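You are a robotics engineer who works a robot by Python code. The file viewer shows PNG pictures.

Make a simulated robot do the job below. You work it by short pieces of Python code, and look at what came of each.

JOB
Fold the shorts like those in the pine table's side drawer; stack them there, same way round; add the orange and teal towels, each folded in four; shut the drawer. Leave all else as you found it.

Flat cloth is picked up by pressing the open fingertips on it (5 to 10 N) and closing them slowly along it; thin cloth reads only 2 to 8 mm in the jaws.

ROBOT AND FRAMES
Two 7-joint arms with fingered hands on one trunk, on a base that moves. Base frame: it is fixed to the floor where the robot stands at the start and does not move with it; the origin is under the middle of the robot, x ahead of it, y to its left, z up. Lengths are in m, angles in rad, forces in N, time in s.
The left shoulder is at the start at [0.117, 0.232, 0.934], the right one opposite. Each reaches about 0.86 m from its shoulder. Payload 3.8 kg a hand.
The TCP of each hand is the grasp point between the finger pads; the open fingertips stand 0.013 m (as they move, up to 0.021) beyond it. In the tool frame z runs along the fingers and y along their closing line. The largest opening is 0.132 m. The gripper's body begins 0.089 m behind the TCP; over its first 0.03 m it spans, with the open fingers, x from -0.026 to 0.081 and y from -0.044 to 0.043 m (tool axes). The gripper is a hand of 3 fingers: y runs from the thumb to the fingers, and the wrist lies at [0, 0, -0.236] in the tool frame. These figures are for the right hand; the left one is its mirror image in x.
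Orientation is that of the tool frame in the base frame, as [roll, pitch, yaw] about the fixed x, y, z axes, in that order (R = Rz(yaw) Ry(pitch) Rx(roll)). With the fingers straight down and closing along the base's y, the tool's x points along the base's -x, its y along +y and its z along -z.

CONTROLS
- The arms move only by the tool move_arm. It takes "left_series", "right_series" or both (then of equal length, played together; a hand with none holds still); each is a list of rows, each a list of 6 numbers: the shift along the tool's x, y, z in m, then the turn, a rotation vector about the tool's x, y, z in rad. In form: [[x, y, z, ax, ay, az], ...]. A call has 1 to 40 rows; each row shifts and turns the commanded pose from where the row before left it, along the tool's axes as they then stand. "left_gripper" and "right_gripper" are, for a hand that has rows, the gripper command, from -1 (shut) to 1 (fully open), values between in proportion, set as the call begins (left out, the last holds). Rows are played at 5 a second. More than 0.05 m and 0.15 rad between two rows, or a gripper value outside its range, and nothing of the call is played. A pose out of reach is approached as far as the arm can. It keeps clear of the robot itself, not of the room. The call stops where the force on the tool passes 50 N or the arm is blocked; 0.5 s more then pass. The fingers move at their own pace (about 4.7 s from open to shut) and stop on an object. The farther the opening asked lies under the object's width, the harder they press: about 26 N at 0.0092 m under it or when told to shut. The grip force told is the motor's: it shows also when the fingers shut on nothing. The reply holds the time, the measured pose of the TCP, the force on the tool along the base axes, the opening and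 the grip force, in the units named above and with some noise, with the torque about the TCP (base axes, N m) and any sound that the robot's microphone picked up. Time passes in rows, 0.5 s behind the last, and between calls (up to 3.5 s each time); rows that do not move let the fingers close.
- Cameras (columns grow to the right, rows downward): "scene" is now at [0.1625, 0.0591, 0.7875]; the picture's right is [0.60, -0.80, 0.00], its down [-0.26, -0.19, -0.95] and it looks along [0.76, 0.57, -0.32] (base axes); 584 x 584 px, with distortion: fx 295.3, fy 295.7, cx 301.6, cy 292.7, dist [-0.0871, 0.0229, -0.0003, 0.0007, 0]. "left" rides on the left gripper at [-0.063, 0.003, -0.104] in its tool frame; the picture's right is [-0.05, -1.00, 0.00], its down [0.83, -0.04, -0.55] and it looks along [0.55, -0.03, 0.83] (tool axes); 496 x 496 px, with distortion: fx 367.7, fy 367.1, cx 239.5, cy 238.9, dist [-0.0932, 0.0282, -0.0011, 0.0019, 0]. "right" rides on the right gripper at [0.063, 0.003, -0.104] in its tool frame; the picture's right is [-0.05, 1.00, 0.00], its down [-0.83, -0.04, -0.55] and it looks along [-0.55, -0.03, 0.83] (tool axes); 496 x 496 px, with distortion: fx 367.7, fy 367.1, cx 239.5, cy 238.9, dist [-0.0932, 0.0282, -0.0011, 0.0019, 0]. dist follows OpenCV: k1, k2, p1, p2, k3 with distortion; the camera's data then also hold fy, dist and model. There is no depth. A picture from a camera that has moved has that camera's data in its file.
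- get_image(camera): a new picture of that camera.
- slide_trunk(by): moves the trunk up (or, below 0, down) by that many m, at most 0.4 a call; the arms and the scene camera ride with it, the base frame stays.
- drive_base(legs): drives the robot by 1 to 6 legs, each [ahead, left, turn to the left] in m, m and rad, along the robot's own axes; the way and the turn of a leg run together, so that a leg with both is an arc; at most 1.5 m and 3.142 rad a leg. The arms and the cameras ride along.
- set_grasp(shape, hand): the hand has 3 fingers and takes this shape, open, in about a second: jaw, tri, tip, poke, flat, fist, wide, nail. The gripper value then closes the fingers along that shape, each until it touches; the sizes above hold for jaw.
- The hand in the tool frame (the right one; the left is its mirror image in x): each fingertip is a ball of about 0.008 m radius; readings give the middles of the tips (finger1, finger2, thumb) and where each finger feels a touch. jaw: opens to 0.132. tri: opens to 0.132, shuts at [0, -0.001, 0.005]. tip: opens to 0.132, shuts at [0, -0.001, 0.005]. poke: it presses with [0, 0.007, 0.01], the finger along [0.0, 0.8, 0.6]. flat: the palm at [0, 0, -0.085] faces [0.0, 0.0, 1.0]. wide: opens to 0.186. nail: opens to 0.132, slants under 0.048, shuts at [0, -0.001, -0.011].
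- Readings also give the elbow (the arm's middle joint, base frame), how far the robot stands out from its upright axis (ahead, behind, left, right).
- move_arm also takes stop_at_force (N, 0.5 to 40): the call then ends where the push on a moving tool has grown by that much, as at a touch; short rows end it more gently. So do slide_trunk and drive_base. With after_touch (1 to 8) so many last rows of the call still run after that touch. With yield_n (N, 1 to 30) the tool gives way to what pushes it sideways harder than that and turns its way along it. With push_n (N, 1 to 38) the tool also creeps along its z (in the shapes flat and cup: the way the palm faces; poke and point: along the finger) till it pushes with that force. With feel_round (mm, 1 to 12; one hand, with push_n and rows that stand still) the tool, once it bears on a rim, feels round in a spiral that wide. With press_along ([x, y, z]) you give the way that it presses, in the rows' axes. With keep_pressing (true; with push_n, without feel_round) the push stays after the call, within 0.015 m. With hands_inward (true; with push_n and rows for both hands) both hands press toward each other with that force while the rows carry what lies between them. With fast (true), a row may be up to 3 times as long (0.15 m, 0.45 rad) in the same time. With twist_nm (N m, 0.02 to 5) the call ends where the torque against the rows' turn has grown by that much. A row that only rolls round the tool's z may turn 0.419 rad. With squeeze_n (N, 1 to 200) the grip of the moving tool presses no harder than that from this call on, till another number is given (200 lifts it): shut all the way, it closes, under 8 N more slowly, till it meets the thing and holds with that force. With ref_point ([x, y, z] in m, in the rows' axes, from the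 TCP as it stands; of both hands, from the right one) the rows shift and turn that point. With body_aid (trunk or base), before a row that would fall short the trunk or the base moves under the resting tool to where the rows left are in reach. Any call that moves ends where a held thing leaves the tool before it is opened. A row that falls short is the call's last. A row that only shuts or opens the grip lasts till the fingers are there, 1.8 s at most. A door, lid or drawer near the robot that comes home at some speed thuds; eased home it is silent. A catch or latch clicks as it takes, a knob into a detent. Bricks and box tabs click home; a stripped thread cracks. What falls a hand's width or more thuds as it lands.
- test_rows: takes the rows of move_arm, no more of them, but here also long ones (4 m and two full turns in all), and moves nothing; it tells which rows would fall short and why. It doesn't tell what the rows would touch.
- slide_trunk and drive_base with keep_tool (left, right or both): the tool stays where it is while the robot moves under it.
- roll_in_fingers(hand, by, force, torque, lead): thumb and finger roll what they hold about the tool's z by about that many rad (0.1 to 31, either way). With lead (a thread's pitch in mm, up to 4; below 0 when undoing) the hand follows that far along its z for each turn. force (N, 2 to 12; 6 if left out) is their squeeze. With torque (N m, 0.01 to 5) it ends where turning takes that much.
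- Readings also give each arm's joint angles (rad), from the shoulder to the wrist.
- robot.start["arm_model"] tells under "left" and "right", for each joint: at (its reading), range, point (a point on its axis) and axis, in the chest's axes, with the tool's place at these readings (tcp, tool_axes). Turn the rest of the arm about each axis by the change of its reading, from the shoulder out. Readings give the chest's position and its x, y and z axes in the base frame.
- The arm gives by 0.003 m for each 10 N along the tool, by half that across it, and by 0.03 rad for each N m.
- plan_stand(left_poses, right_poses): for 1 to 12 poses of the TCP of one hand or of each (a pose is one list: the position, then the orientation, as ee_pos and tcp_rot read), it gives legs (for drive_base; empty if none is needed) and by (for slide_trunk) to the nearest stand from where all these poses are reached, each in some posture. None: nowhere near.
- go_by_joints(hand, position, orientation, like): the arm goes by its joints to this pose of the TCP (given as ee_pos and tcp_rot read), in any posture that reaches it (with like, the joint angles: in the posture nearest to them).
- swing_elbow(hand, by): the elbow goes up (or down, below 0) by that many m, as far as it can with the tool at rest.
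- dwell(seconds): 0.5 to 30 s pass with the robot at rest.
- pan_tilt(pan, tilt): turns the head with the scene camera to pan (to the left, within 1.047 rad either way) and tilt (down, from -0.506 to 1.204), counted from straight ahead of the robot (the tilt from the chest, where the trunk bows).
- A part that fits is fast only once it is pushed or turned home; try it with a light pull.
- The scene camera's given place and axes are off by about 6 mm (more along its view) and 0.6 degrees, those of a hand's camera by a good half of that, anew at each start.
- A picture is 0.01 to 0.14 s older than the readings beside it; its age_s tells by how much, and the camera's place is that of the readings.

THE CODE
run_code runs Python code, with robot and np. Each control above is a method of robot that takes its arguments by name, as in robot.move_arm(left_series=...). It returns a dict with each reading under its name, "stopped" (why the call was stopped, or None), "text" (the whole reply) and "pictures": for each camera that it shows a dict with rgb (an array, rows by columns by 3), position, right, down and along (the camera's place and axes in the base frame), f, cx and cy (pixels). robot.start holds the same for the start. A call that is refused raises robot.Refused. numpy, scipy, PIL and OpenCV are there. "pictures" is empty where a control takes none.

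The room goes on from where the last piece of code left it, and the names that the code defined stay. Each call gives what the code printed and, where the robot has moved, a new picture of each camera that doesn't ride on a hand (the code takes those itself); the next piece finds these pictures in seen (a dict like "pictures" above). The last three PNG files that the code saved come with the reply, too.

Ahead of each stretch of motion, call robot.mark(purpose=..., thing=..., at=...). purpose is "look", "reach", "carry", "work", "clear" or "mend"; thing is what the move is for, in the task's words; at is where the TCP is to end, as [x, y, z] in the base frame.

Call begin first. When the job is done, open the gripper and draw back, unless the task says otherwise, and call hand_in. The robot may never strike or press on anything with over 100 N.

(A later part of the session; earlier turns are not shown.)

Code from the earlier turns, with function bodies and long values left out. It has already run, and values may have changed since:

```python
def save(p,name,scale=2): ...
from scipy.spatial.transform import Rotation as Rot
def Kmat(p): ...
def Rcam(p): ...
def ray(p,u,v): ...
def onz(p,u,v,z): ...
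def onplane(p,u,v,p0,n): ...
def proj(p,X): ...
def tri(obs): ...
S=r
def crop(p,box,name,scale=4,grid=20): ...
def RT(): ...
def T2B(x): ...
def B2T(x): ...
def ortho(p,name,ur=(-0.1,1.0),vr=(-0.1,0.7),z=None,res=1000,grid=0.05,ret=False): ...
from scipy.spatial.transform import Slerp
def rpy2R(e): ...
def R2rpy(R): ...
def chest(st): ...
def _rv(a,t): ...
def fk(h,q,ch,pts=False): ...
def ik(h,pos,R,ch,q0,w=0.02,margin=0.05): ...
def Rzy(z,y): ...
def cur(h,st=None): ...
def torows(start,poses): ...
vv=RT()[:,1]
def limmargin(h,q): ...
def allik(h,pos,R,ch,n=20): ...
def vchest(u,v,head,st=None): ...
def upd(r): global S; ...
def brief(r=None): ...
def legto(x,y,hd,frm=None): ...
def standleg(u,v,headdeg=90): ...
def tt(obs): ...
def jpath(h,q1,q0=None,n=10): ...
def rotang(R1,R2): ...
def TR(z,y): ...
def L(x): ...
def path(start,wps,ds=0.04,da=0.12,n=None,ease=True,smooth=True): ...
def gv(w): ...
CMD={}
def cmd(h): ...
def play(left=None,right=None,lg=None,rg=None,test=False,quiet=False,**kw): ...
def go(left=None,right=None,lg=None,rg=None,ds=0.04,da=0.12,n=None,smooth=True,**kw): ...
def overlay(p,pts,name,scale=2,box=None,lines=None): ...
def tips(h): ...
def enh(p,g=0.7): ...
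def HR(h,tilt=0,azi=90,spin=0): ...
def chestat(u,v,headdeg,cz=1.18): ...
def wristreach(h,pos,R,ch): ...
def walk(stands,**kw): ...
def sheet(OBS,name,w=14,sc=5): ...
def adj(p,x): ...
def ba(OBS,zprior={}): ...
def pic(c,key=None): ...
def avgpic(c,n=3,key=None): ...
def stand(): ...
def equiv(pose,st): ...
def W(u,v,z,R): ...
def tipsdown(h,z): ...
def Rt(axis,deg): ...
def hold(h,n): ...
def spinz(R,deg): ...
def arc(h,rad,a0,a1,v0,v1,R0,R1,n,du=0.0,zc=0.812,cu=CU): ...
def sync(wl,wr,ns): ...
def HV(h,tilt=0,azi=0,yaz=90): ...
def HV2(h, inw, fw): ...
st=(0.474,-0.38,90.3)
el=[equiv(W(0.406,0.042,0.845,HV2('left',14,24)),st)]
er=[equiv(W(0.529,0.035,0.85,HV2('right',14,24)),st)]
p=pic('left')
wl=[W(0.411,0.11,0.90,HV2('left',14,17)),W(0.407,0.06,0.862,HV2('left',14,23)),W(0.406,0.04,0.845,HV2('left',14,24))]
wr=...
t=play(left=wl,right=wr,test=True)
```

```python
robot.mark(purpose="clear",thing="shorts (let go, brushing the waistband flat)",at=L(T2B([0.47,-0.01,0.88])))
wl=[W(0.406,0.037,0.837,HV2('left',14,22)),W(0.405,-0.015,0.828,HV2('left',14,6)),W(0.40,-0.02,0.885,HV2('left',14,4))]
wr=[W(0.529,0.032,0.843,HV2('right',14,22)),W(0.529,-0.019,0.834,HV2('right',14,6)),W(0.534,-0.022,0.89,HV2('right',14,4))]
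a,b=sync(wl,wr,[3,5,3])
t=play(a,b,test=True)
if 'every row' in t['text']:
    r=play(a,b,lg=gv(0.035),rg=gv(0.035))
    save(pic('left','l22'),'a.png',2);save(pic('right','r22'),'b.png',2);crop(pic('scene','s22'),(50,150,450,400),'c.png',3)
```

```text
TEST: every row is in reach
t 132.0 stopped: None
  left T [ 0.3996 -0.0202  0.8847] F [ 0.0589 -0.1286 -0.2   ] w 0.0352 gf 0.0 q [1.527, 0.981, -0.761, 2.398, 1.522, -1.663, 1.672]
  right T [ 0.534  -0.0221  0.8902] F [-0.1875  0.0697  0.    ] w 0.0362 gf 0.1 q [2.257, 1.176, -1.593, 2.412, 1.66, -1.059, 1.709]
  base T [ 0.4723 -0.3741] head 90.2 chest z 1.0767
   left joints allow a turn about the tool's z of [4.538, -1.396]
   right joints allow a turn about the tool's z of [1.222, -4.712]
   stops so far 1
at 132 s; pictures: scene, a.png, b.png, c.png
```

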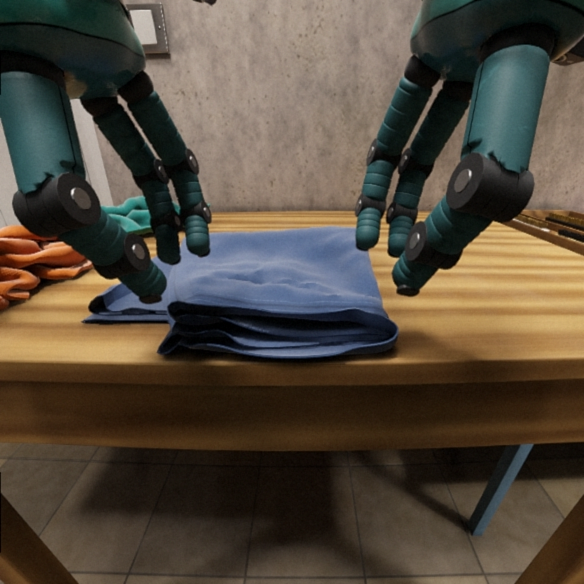

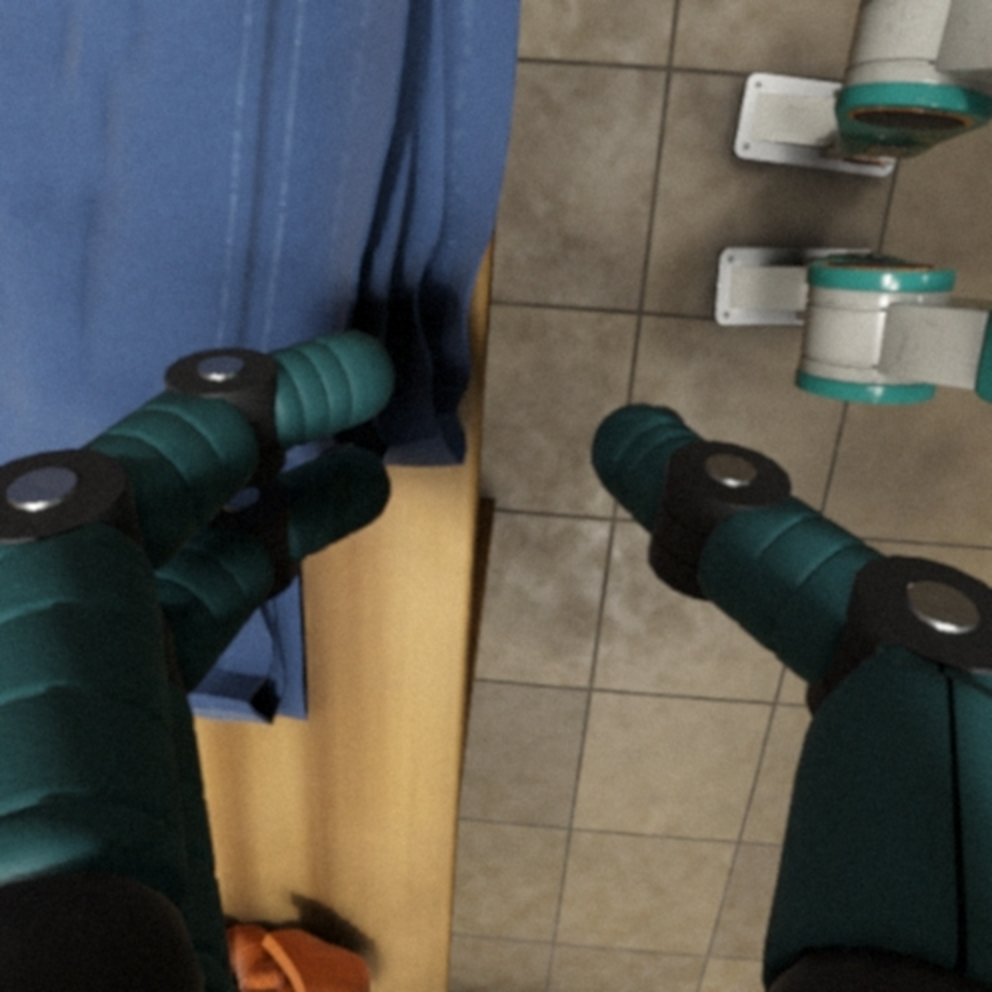

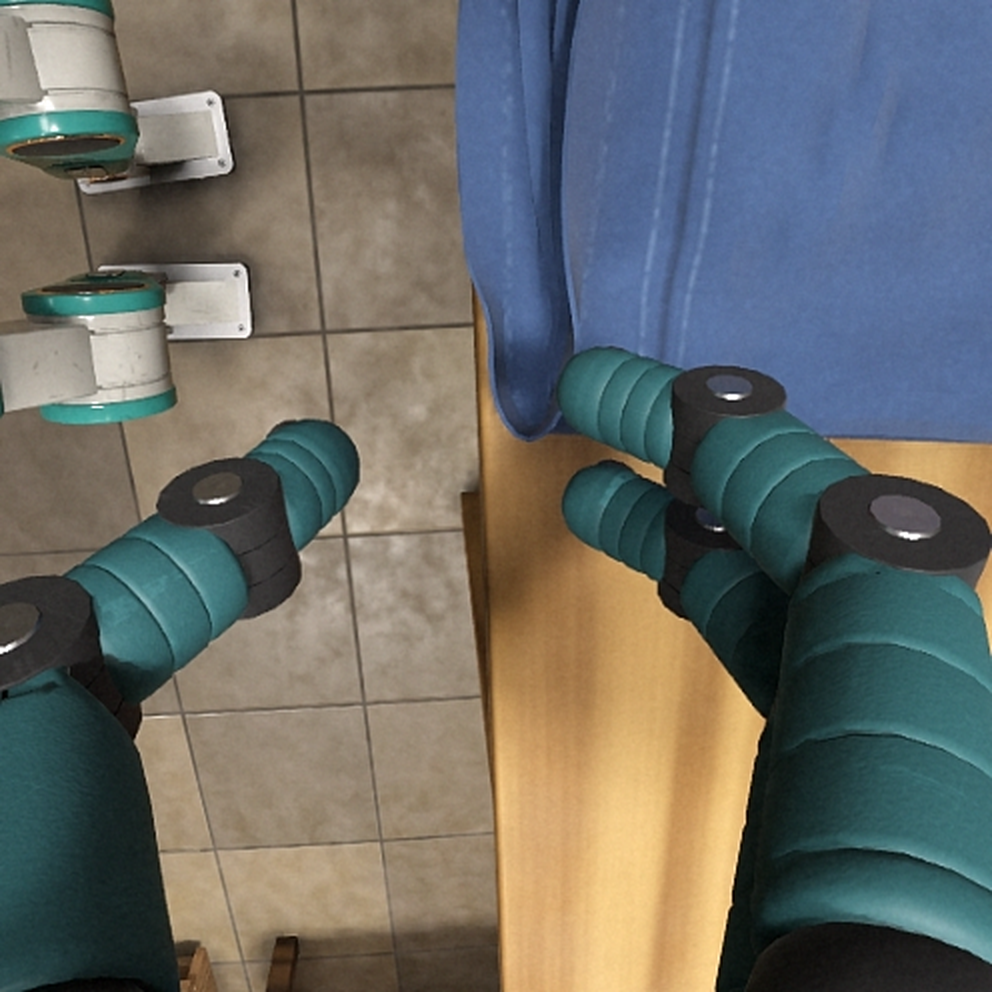

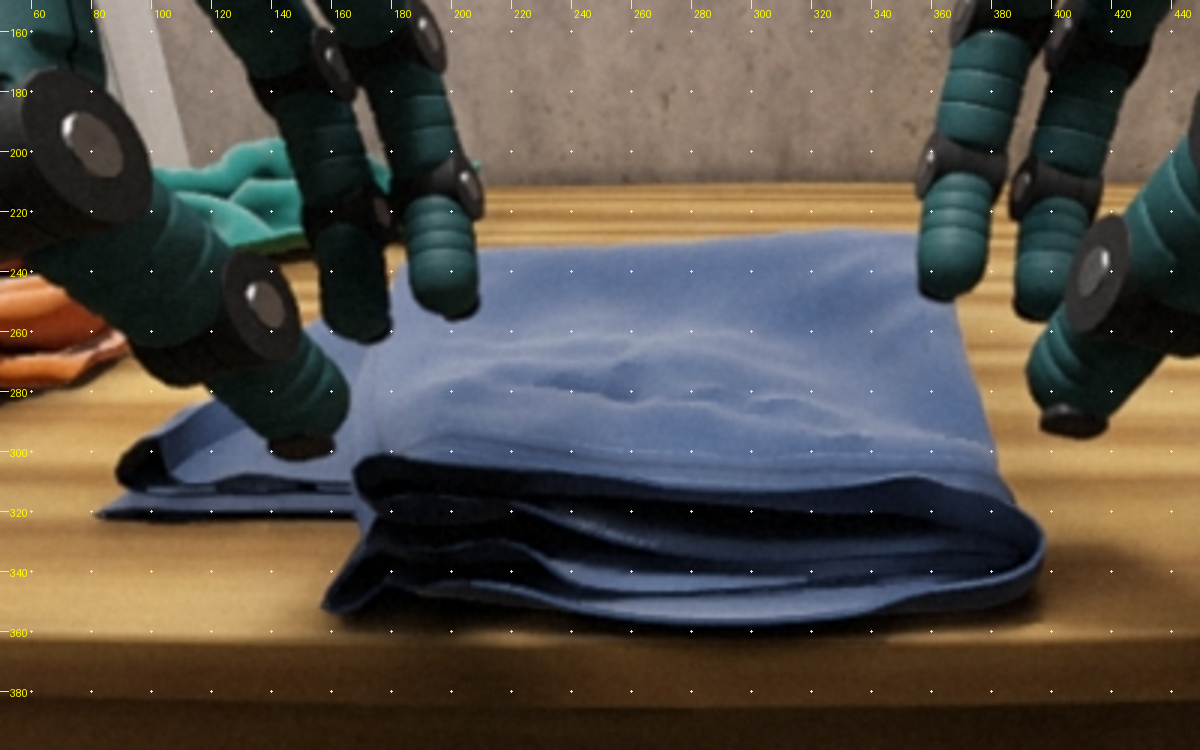

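```python
robot.mark(purpose="reach",thing="folded shorts (cross fold)",at=L(T2B([0.44,0.25,0.82])))
wl=[W(0.28,0.17,0.95,HV('left',10,0,90))];wr=[W(0.45,0.13,1.03,HV('right',28,180,90))]
t=play(left=wl,right=wr,test=True)
if 'every row' in t['text']:
    r=go(left=wl,right=wr,lg=gv(0.06),rg=gv(0.075))
    r23=avgpic('right',2,'r23');s23=avgpic('scene',2,'s23');l23=avgpic('left',2,'l23')
    save(r23,'a.png');ortho(r23,'o1.png',ur=(0.2,0.7),vr=(-0.05,0.35),z=0.82,res=2000);crop(s23,(50,150,450,400),'c.png',3)
```

```text
TEST: every row is in reach
t 133.7 stopped: None
  left T [0.2792 0.1704 0.9489] F [-0.0108 -0.316  -0.1   ] w 0.0595 gf 0.1 q [1.712, 1.105, -0.791, 1.602, 1.667, -1.789, 0.902]
  right T [0.4496 0.1299 1.0294] F [ 0.0589 -0.1286  0.4   ] w 0.0736 gf 0.1 q [2.276, 0.976, -1.377, 1.63, 2.117, -1.211, 1.148]
  base T [ 0.4723 -0.3741] head 90.2 chest z 1.0772
   left joints allow a turn about the tool's z of [3.84, -2.094]
   right joints allow a turn about the tool's z of [2.269, -4.189]
   stops so far 1
at 134 s; pictures: scene, a.png, o1.png, c.png
```

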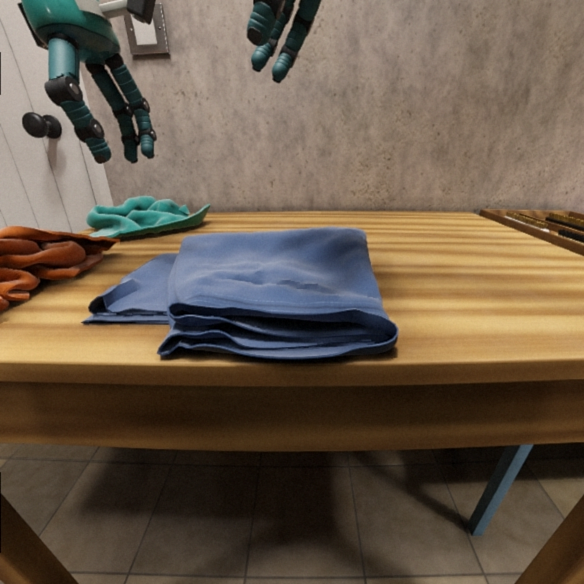

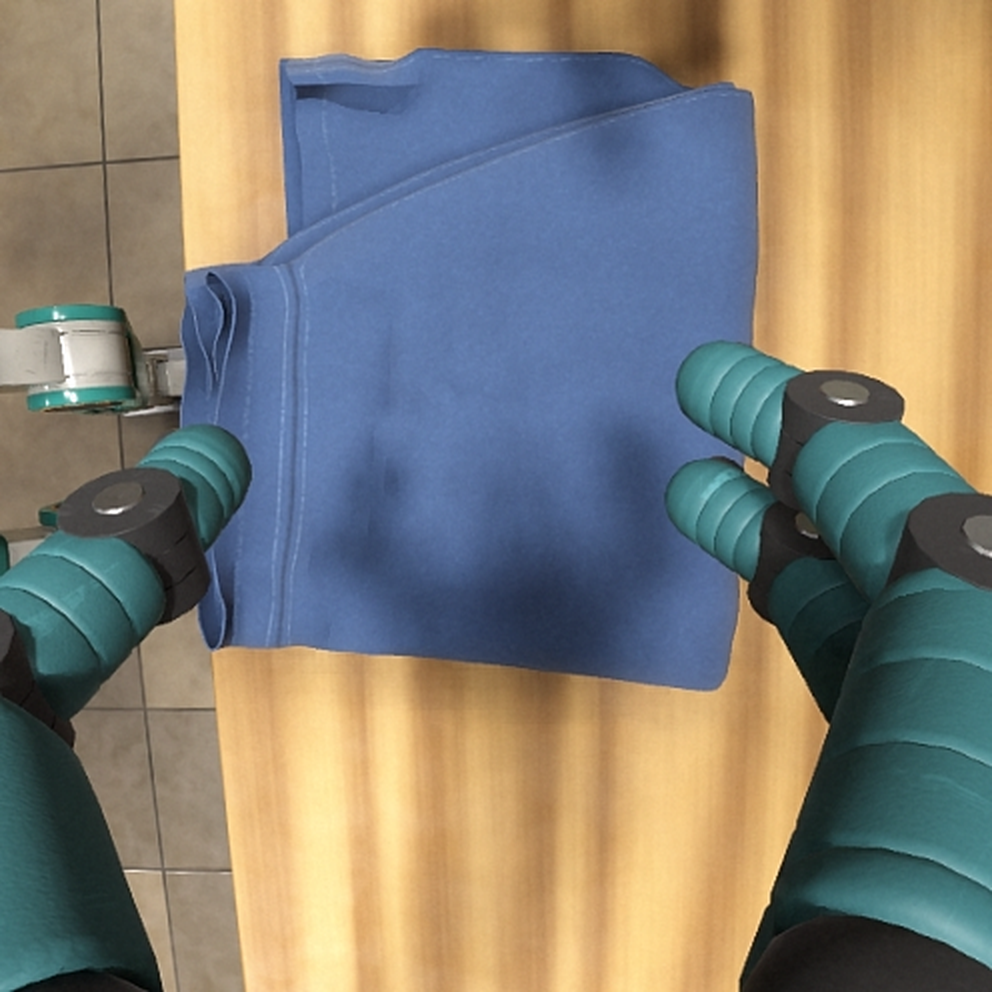

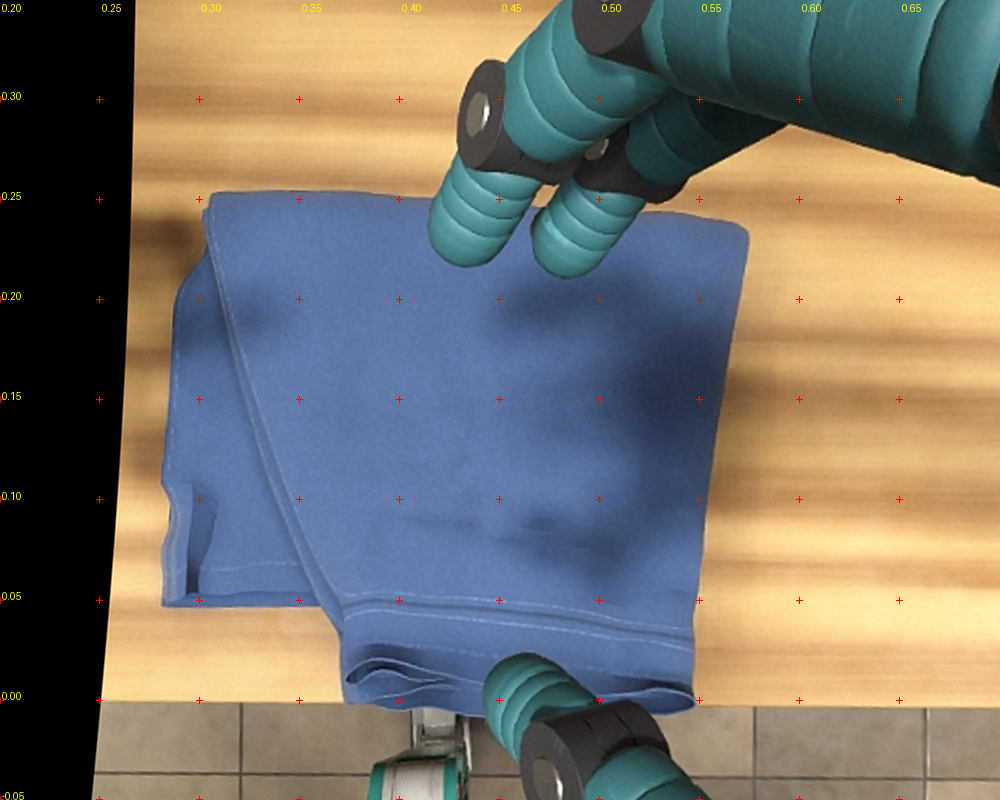

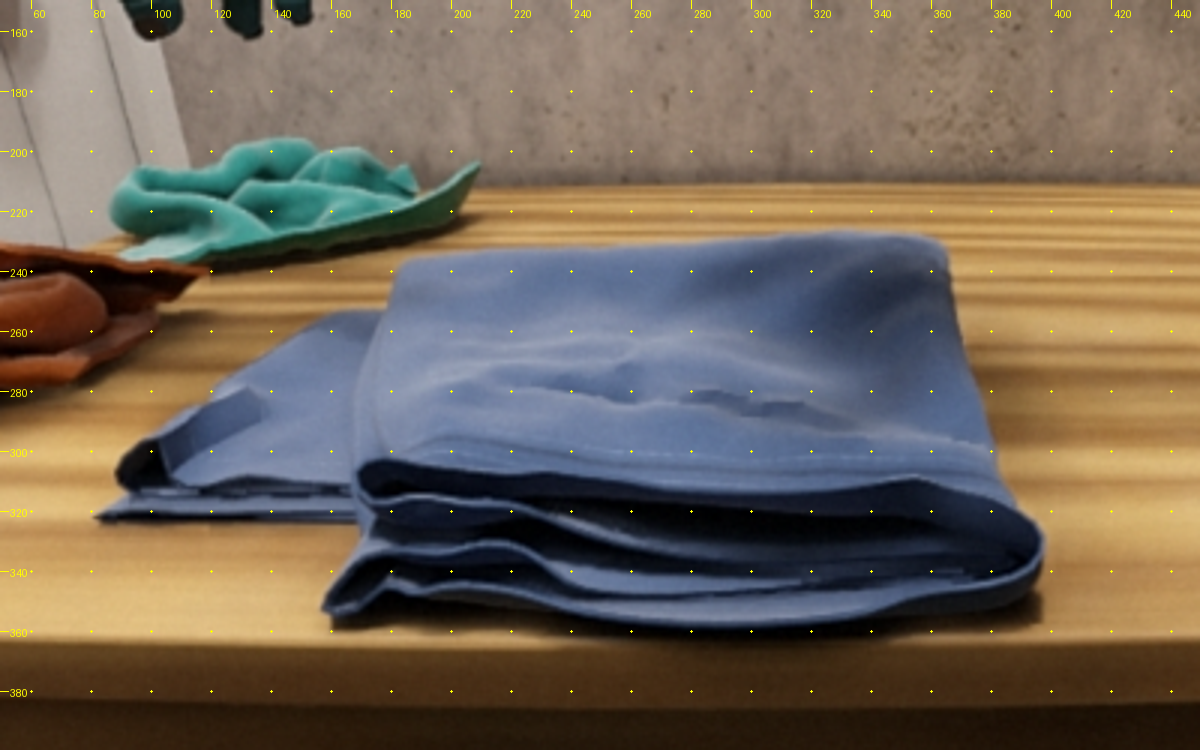

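```python
RL=Rt('z',-3)@HV2('left',8,-3);RR=Rt('z',-3)@HV2('right',8,-3)
wl=[W(0.338,0.236,0.875,RL)];wr=[W(0.52,0.20,0.93,HV('right',14,180,88)),W(0.535,0.225,0.878,RR)]
t=play(left=wl+wl+[W(0.338,0.236,0.815,RL)],right=wr+[W(0.535,0.225,0.82,RR)],test=True)
if 'every row' in t['text']:
    r=go(left=wl,right=wr,lg=gv(0.06),rg=gv(0.06))
    overlay(avgpic('left',2,'l24'),tipsdown('left',0.81),'a.png');overlay(avgpic('right',2,'r24'),tipsdown('right',0.81),'b.png')
    print(B2T(tips('left')),B2T(tips('right')))
```

```text
TEST: every row is in reach
t 135.6 stopped: None
  left T [0.3384 0.2361 0.874 ] F [-0.0457 -0.4098 -0.1   ] w 0.0595 gf 0.1 q [1.768, 0.794, -0.93, 1.192, 1.503, -1.726, 0.71]
  right T [0.535  0.2245 0.8776] F [-0.2812  0.1046  0.2   ] w 0.0595 gf 0.0 q [2.135, 0.78, -1.593, 1.215, 1.969, -1.356, 0.897]
  base T [ 0.4723 -0.3742] head 90.2 chest z 1.078
   left joints allow a turn about the tool's z of [3.665, -2.269]
   right joints allow a turn about the tool's z of [2.443, -3.84]
   stops so far 1
[[0.3529 0.2737 0.8683]
 [0.3287 0.2729 0.8652]
 [0.3374 0.1968 0.8712]] [[0.5238 0.2619 0.872 ]
 [0.5481 0.2616 0.8689]
 [0.5324 0.1868 0.876 ]]
at 136 s; pictures: scene, a.png, b.png
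```

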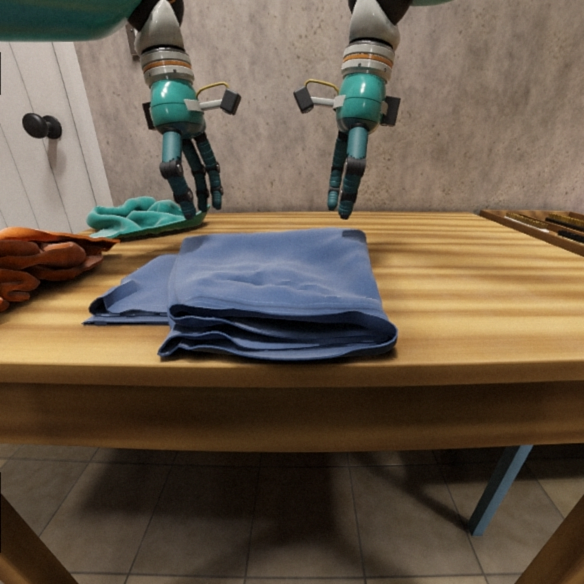

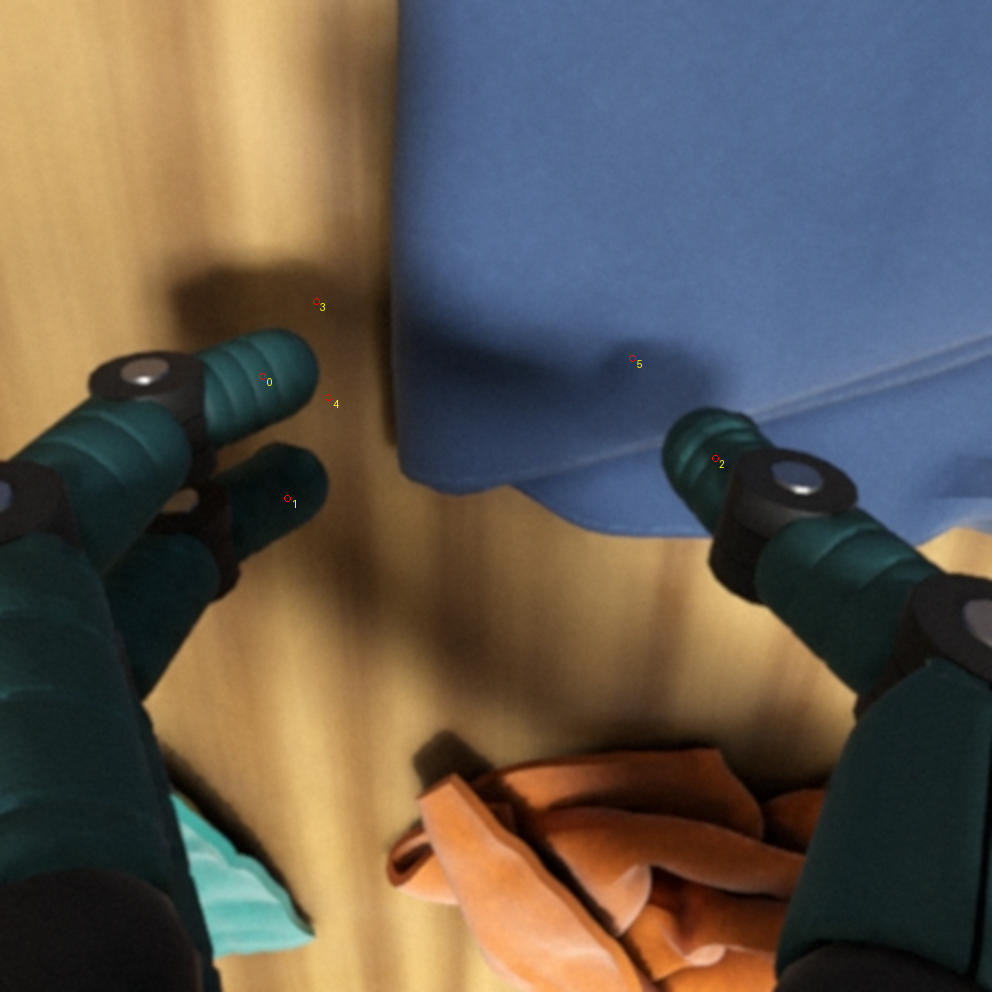

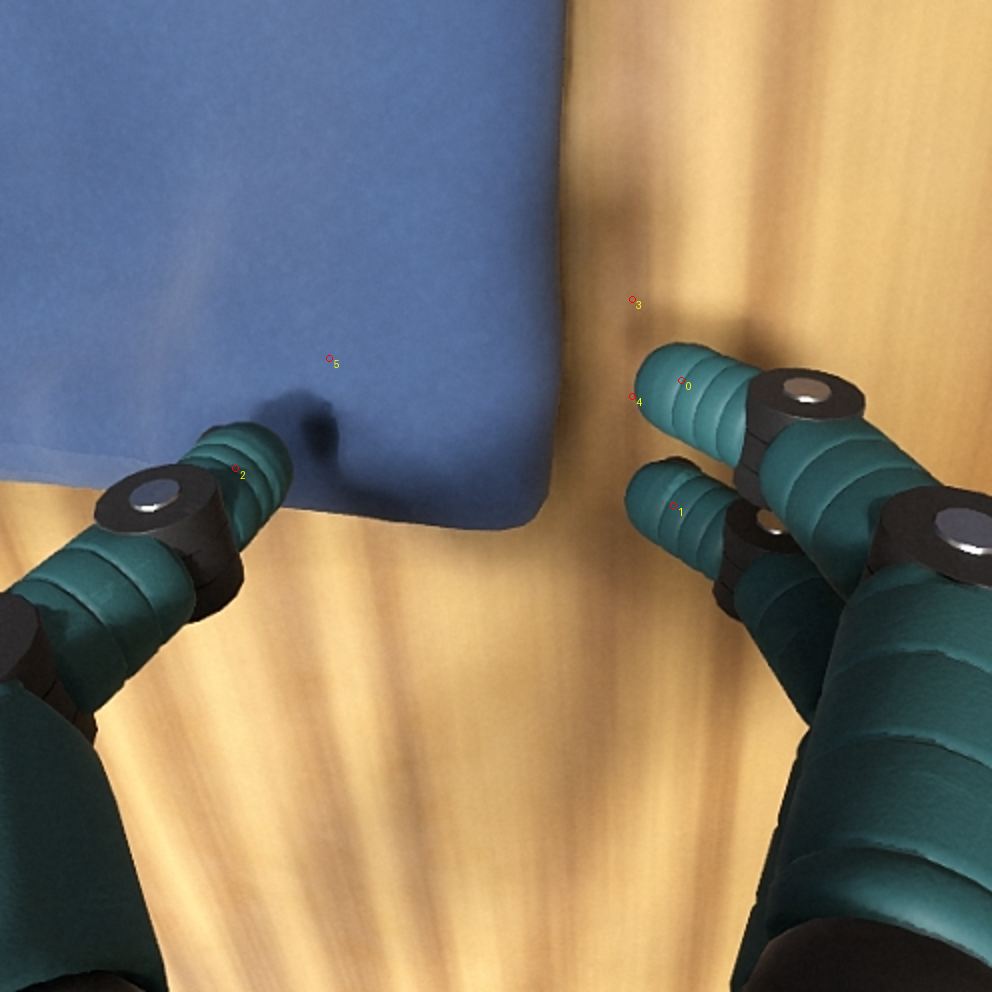

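```python
r=go(left=[W(0.343,0.234,0.821,RL)],right=[W(0.535,0.224,0.825,RR)],n=5,quiet=True)
r=play(left=hold('left',5),right=hold('right',5),push_n=7)
print(B2T(tips('left')),B2T(tips('right')))
save(pic('left'),'a.png',1);save(pic('right'),'b.png',1)
```

```text
t 138.3 stopped: None
  left T [0.3441 0.2337 0.8154] F [-1.1945  0.2308  7.5   ] w 0.0592 gf 0.0 q [1.677, 0.757, -0.949, 1.19, 1.445, -1.641, 0.698]
  right T [0.5342 0.2235 0.8199] F [1.1201 1.2905 5.9   ] w 0.0598 gf 0.1 q [2.039, 0.75, -1.602, 1.215, 1.902, -1.271, 0.902]
  base T [ 0.4723 -0.3741] head 90.2 chest z 1.0782
   left_mean force [-0.6, -0.22, 3.58]
   left_touch [None, [0.0164, 0.0386, 0.0147], None]
   right_mean force [0.03, 0.83, 2.91]
   right_touch [None, [-0.0156, 0.0384, 0.0138], None]
   left joints allow a turn about the tool's z of [3.665, -2.269]
   right joints allow a turn about the tool's z of [2.443, -3.84]
   stops so far 1
[[0.3587 0.2712 0.8096]
 [0.3345 0.2705 0.8065]
 [0.343  0.1943 0.8127]] [[0.523  0.261  0.8144]
 [0.5474 0.2606 0.8114]
 [0.5319 0.1843 0.8181]]
at 139 s; pictures: scene, a.png, b.png
```

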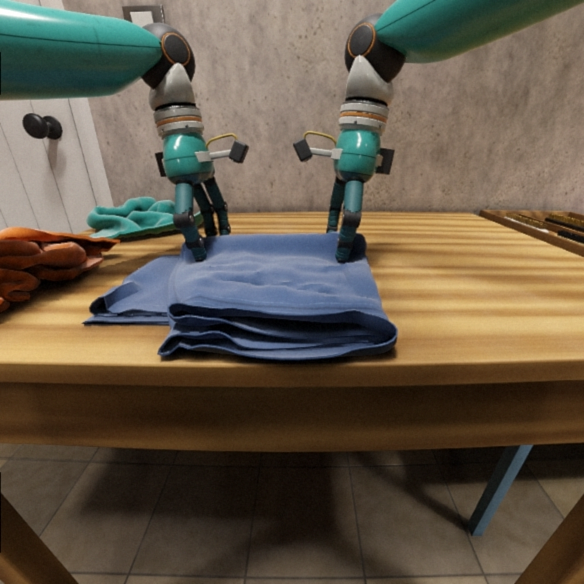

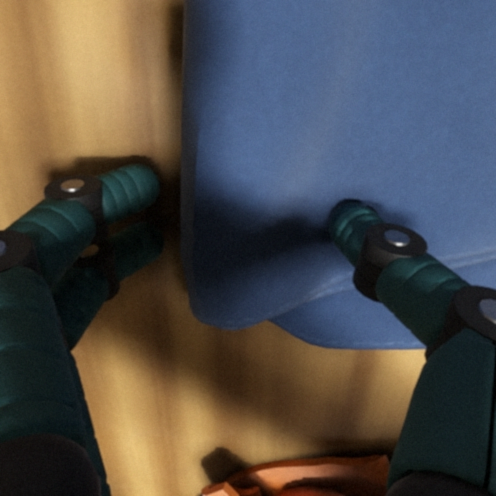

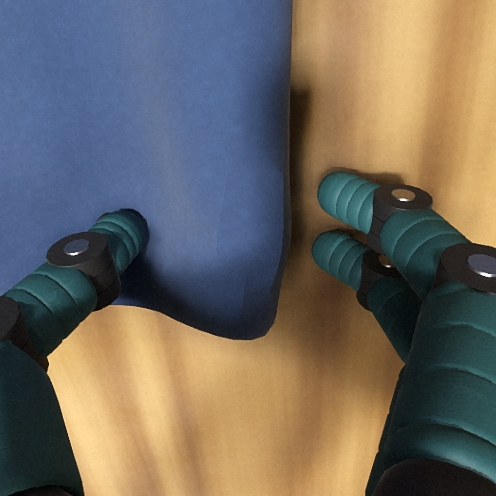

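```python
r=play(left=hold('left',13),right=hold('right',13),push_n=6,lg=-1,rg=-1,squeeze_n=200)
print(S['left_fingertips'],S['right_fingertips'])
save(pic('left'),'a.png',1);save(pic('right'),'b.png',1)
# plan the carry
def Rdr(h,inw=8,extra=None):
    R=Rt('z',90)@HV2(h,inw,0); return R if extra is None else extra@R
for st in [(-0.12,-0.27,128),(-0.15,-0.25,125),(-0.10,-0.30,135),(-0.18,-0.24,120)]:
    print(st)
    wl=[W(0.343,0.2,1.07,HV2('left',8,15)),equiv(W(-0.10,0.18,1.07,Rdr('left')),st),equiv(W(-0.10,0.18,0.93,Rdr('left')),st),equiv(W(-0.2,0.18,0.83,Rdr('left')),st),equiv(W(-0.315,0.18,0.71,Rdr('left')),st)]
    wr=[W(0.535,0.19,1.07,HV2('right',8,15)),equiv(W(-0.10,0.372,1.07,Rdr('right')),st),equiv(W(-0.10,0.372,0.93,Rdr('right')),st),equiv(W(-0.2,0.372,0.83,Rdr('right')),st),equiv(W(-0.315,0.372,0.71,Rdr('right')),st)]
    play(left=wl,right=wr,test=True)
```

```text
t 144.7 stopped: None
  left T [0.3455 0.2321 0.8169] F [ 0.8025 -2.4323  6.7   ] w 0.0163 gf 25.8 q [1.679, 0.756, -0.946, 1.189, 1.45, -1.646, 0.698]
  right T [0.5319 0.2219 0.821 ] F [-2.8901 -0.3122  6.6   ] w 0.0131 gf 25.6 q [2.037, 0.749, -1.595, 1.216, 1.906, -1.272, 0.902]
  base T [ 0.4723 -0.3742] head 90.2 chest z 1.0781
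   left_mean force [1.54, -2.13, 6.69]
   right_mean force [-2.1, -1.05, 6.58]
   left joints allow a turn about the tool's z of [3.665, -2.269]
   right joints allow a turn about the tool's z of [2.443, -3.84]
   stops so far 1
[[-0.012, -0.0058, 0.0005], [0.0128, -0.0064, 0.0025], [0.0001, -0.031, 0.0029]] [[0.0128, -0.0054, 0.0016], [-0.012, -0.0044, 0.0021], [0.0003, -0.0261, 0.0023]]
(-0.12, -0.27, 128)
TEST: every row is in reach
(-0.15, -0.25, 125)
TEST: every row is in reach
(-0.1, -0.3, 135)
TEST: left hand would fall short: row 2 (row 2: joint 2 at its end (1 is at the shoulder); short by 0.006 m and 0.017 rad; another posture of the arm reaches the last pose; with body_aid the robot looks for a place from which the rows are in reach)
(-0.18, -0.24, 120)
TEST: every row is in reach
at 145 s; pictures: scene, a.png, b.png
```

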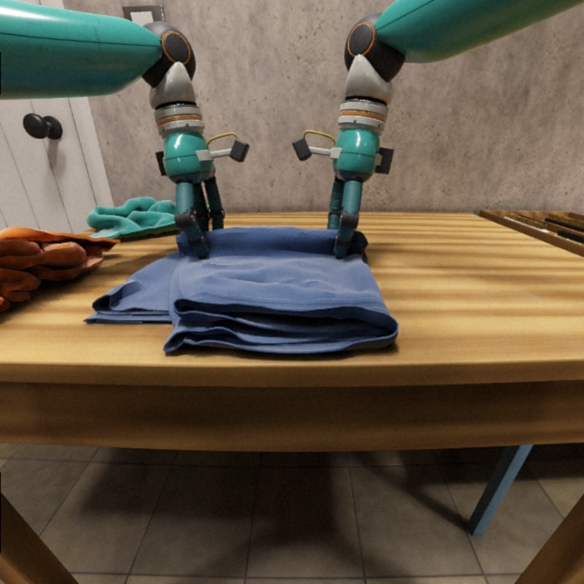

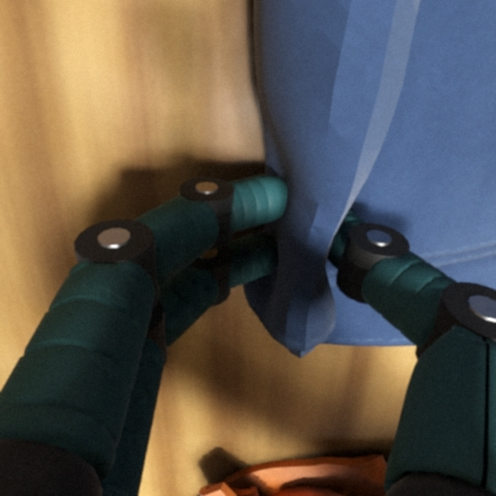

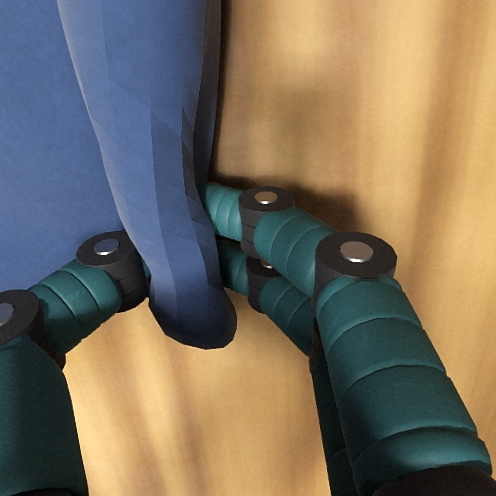

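```python
robot.mark(purpose="carry",thing="folded shorts (to the drawer)",at=L(T2B([-0.315,0.275,0.71])))
CMD.clear()
st=(-0.14,-0.27,126)
wl=[W(0.345,0.215,0.87,RL),W(0.343,0.16,0.97,HV2('left',8,3)),W(0.342,0.11,1.06,HV2('left',8,6)),W(0.342,0.10,1.11,HV2('left',8,6))]
wr=[W(0.532,0.205,0.874,RR),W(0.53,0.153,0.974,HV2('right',8,3)),W(0.529,0.107,1.064,HV2('right',8,6)),W(0.529,0.10,1.114,HV2('right',8,6))]
el=[equiv(W(-0.11,0.183,1.13,Rdr('left')),st)];er=[equiv(W(-0.11,0.37,1.134,Rdr('right')),st)]
t=play(left=wl+el,right=wr+er,test=True)
r=go(left=wl,right=wr,ds=0.025)
save(pic('scene','s25'),'a.png',2);save(pic('left'),'b.png',1);save(pic('right'),'c.png',1)
```

```text
TEST: every row is in reach
t 148.0 stopped: None
  left T [0.341  0.1007 1.1065] F [ 1.4865 -0.0194 -1.5   ] w 0.0141 gf 26.2 q [2.238, 1.159, -1.026, 1.728, 1.953, -1.817, 1.187]
  right T [0.5285 0.1    1.1101] F [-1.9071 -0.251  -1.2   ] w 0.0122 gf 26.1 q [2.546, 1.028, -1.426, 1.644, 2.096, -1.6, 1.216]
  base T [ 0.4723 -0.3741] head 90.2 chest z 1.0784
   left joints allow a turn about the tool's z of [4.189, -1.92]
   right joints allow a turn about the tool's z of [1.92, -4.363]
   stops so far 1
at 149 s; pictures: scene, a.png, b.png, c.png
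```

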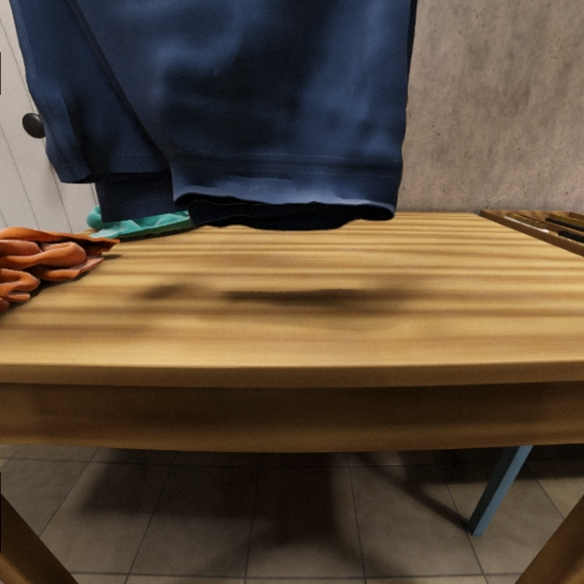

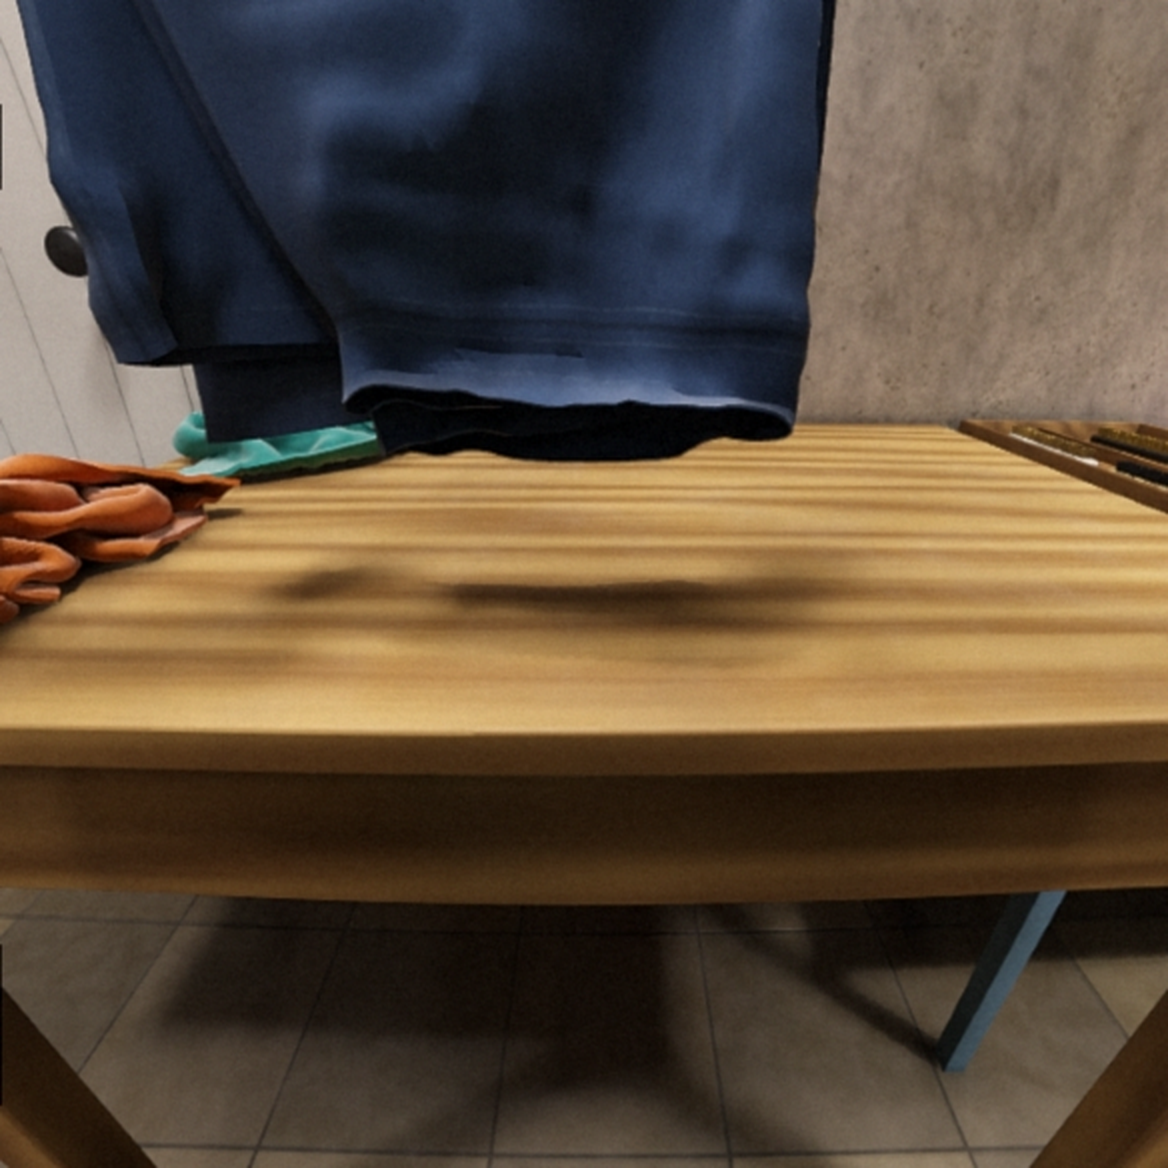

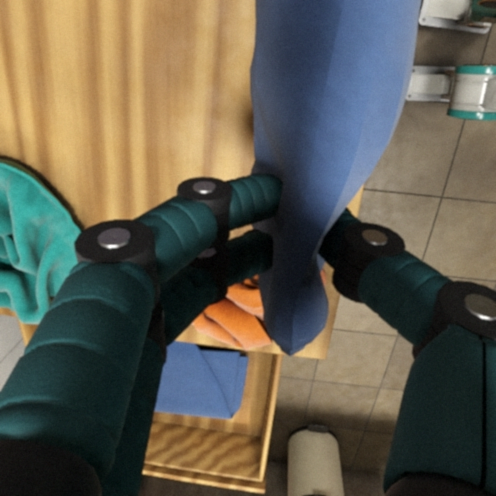

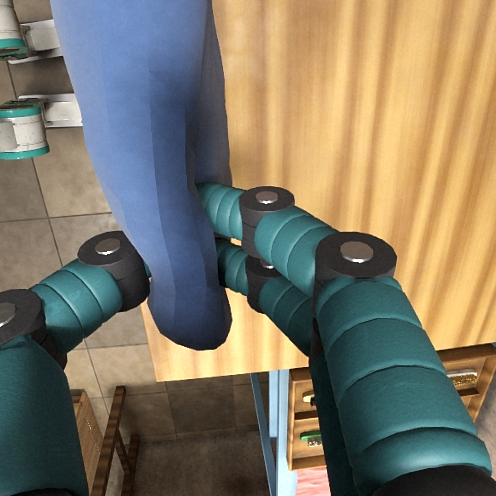

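```python
s25=pic('scene')
def onv(p,u,v,vplane): return B2T(onplane(p,u,v,T2B([0,vplane,0]),vv))
for nm,uv,vs in [('waist front',(300,202),(0.05,0.08)),('waist back',(290,230),(0.08,0.11)),('upper leg',(62,181),(0.06,0.09)),('lower leg',(105,220),(0.12,0.16))]:
    print(nm,[onv(s25,*uv,x) for x in vs])
for uv in [(150,292),(290,298),(380,290)]: print('shadow',B2T(onz(s25,*uv,0.797)))
def rigid(wl0,wr0,wl1,wr1,n,zfun=None):
    """move both hands as one body: midpoint linear, heading turned"""
    m0=(wl0[0]+wr0[0])/2;m1=(wl1[0]+wr1[0])/2;d0=wr0[0]-wl0[0];d1=wr1[0]-wl1[0]
    a0=np.arctan2(d0[1],d0[0]);a1=a0+((np.arctan2(d1[1],d1[0])-a0+np.pi)%(2*np.pi)-np.pi)
    sl=Slerp([0,1],Rot.from_matrix([wl0[1],wl1[1]]));sr=Slerp([0,1],Rot.from_matrix([wr0[1],wr1[1]]));A=[];B=[]
    for t in np.linspace(0,1,n+1)[1:]:
        t=0.5*t+0.5*(3*t*t-2*t**3);m=m0+(m1-m0)*t;a=a0+(a1-a0)*t;ln=np.linalg.norm(d0[:2])*(1-t)+np.linalg.norm(d1[:2])*t
        d=np.array([ln*np.cos(a),ln*np.sin(a),d0[2]*(1-t)+d1[2]*t]);A.append((m-d/2,sl(t).as_matrix()));B.append((m+d/2,sr(t).as_matrix()))
    return A,B
el=[equiv(W(-0.13,0.183,1.14,Rdr('left')),st)];er=[equiv(W(-0.13,0.369,1.144,Rdr('right')),st)]
a,b=rigid(cmd('left'),cmd('right'),el[0],er[0],16)
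t=play(a,b,test=True)
```

```text
waist front [array([0.4791, 0.05  , 0.9045]), array([0.4791, 0.08  , 0.8999])]
waist back [array([0.4698, 0.08  , 0.8753]), array([0.4687, 0.11  , 0.8679])]
upper leg [array([0.2864, 0.06  , 0.9251]), array([0.2625, 0.09  , 0.9231])]
lower leg [array([0.2733, 0.12  , 0.8805]), array([0.246 , 0.16  , 0.8725])]
shadow [0.3048 0.1178 0.797 ]
shadow [0.4672 0.0993 0.797 ]
shadow [0.5683 0.1168 0.797 ]
TEST: every row is in reach
at 150 s; pictures: scene
```

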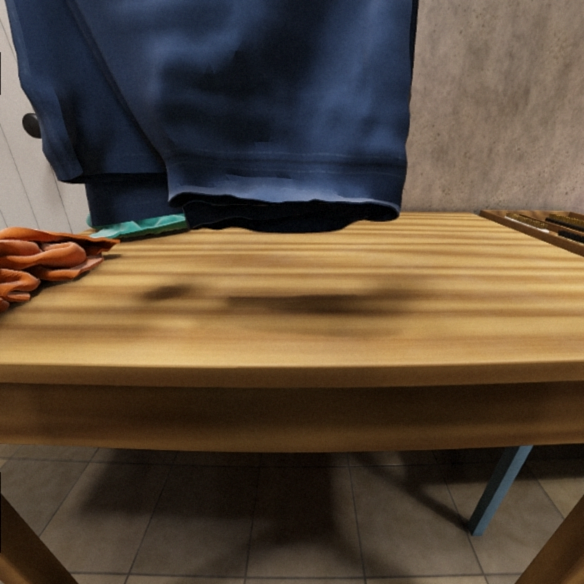

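```python
r=play(a,b,quiet=True)
r=walk([(0.06,-0.385,114),st])
r=upd(robot.pan_tilt(pan=-0.35,tilt=0.6))
save(pic('scene','s26'),'a.png',2);save(pic('left','l26'),'b.png',1);save(pic('right','r26'),'c.png',1)
```

```text
t 159.5 stopped: None
  left T [-0.1301  0.1818  1.1361] F [-0.024   0.2223 -1.3   ] w 0.0128 gf 26.6 q [2.8, -0.058, -1.227, 0.599, 1.986, -1.784, 2.297]
  right T [-0.131   0.3669  1.1425] F [ 0.0132 -0.5384 -1.1   ] w 0.0122 gf 25.7 q [2.653, 1.37, -1.829, 1.096, 2.096, -2.012, -0.639]
  base T [-0.1289 -0.2733] head 127.0 chest z 1.0782
   stops so far 1
at 162 s; pictures: scene, a.png, b.png, c.png
```

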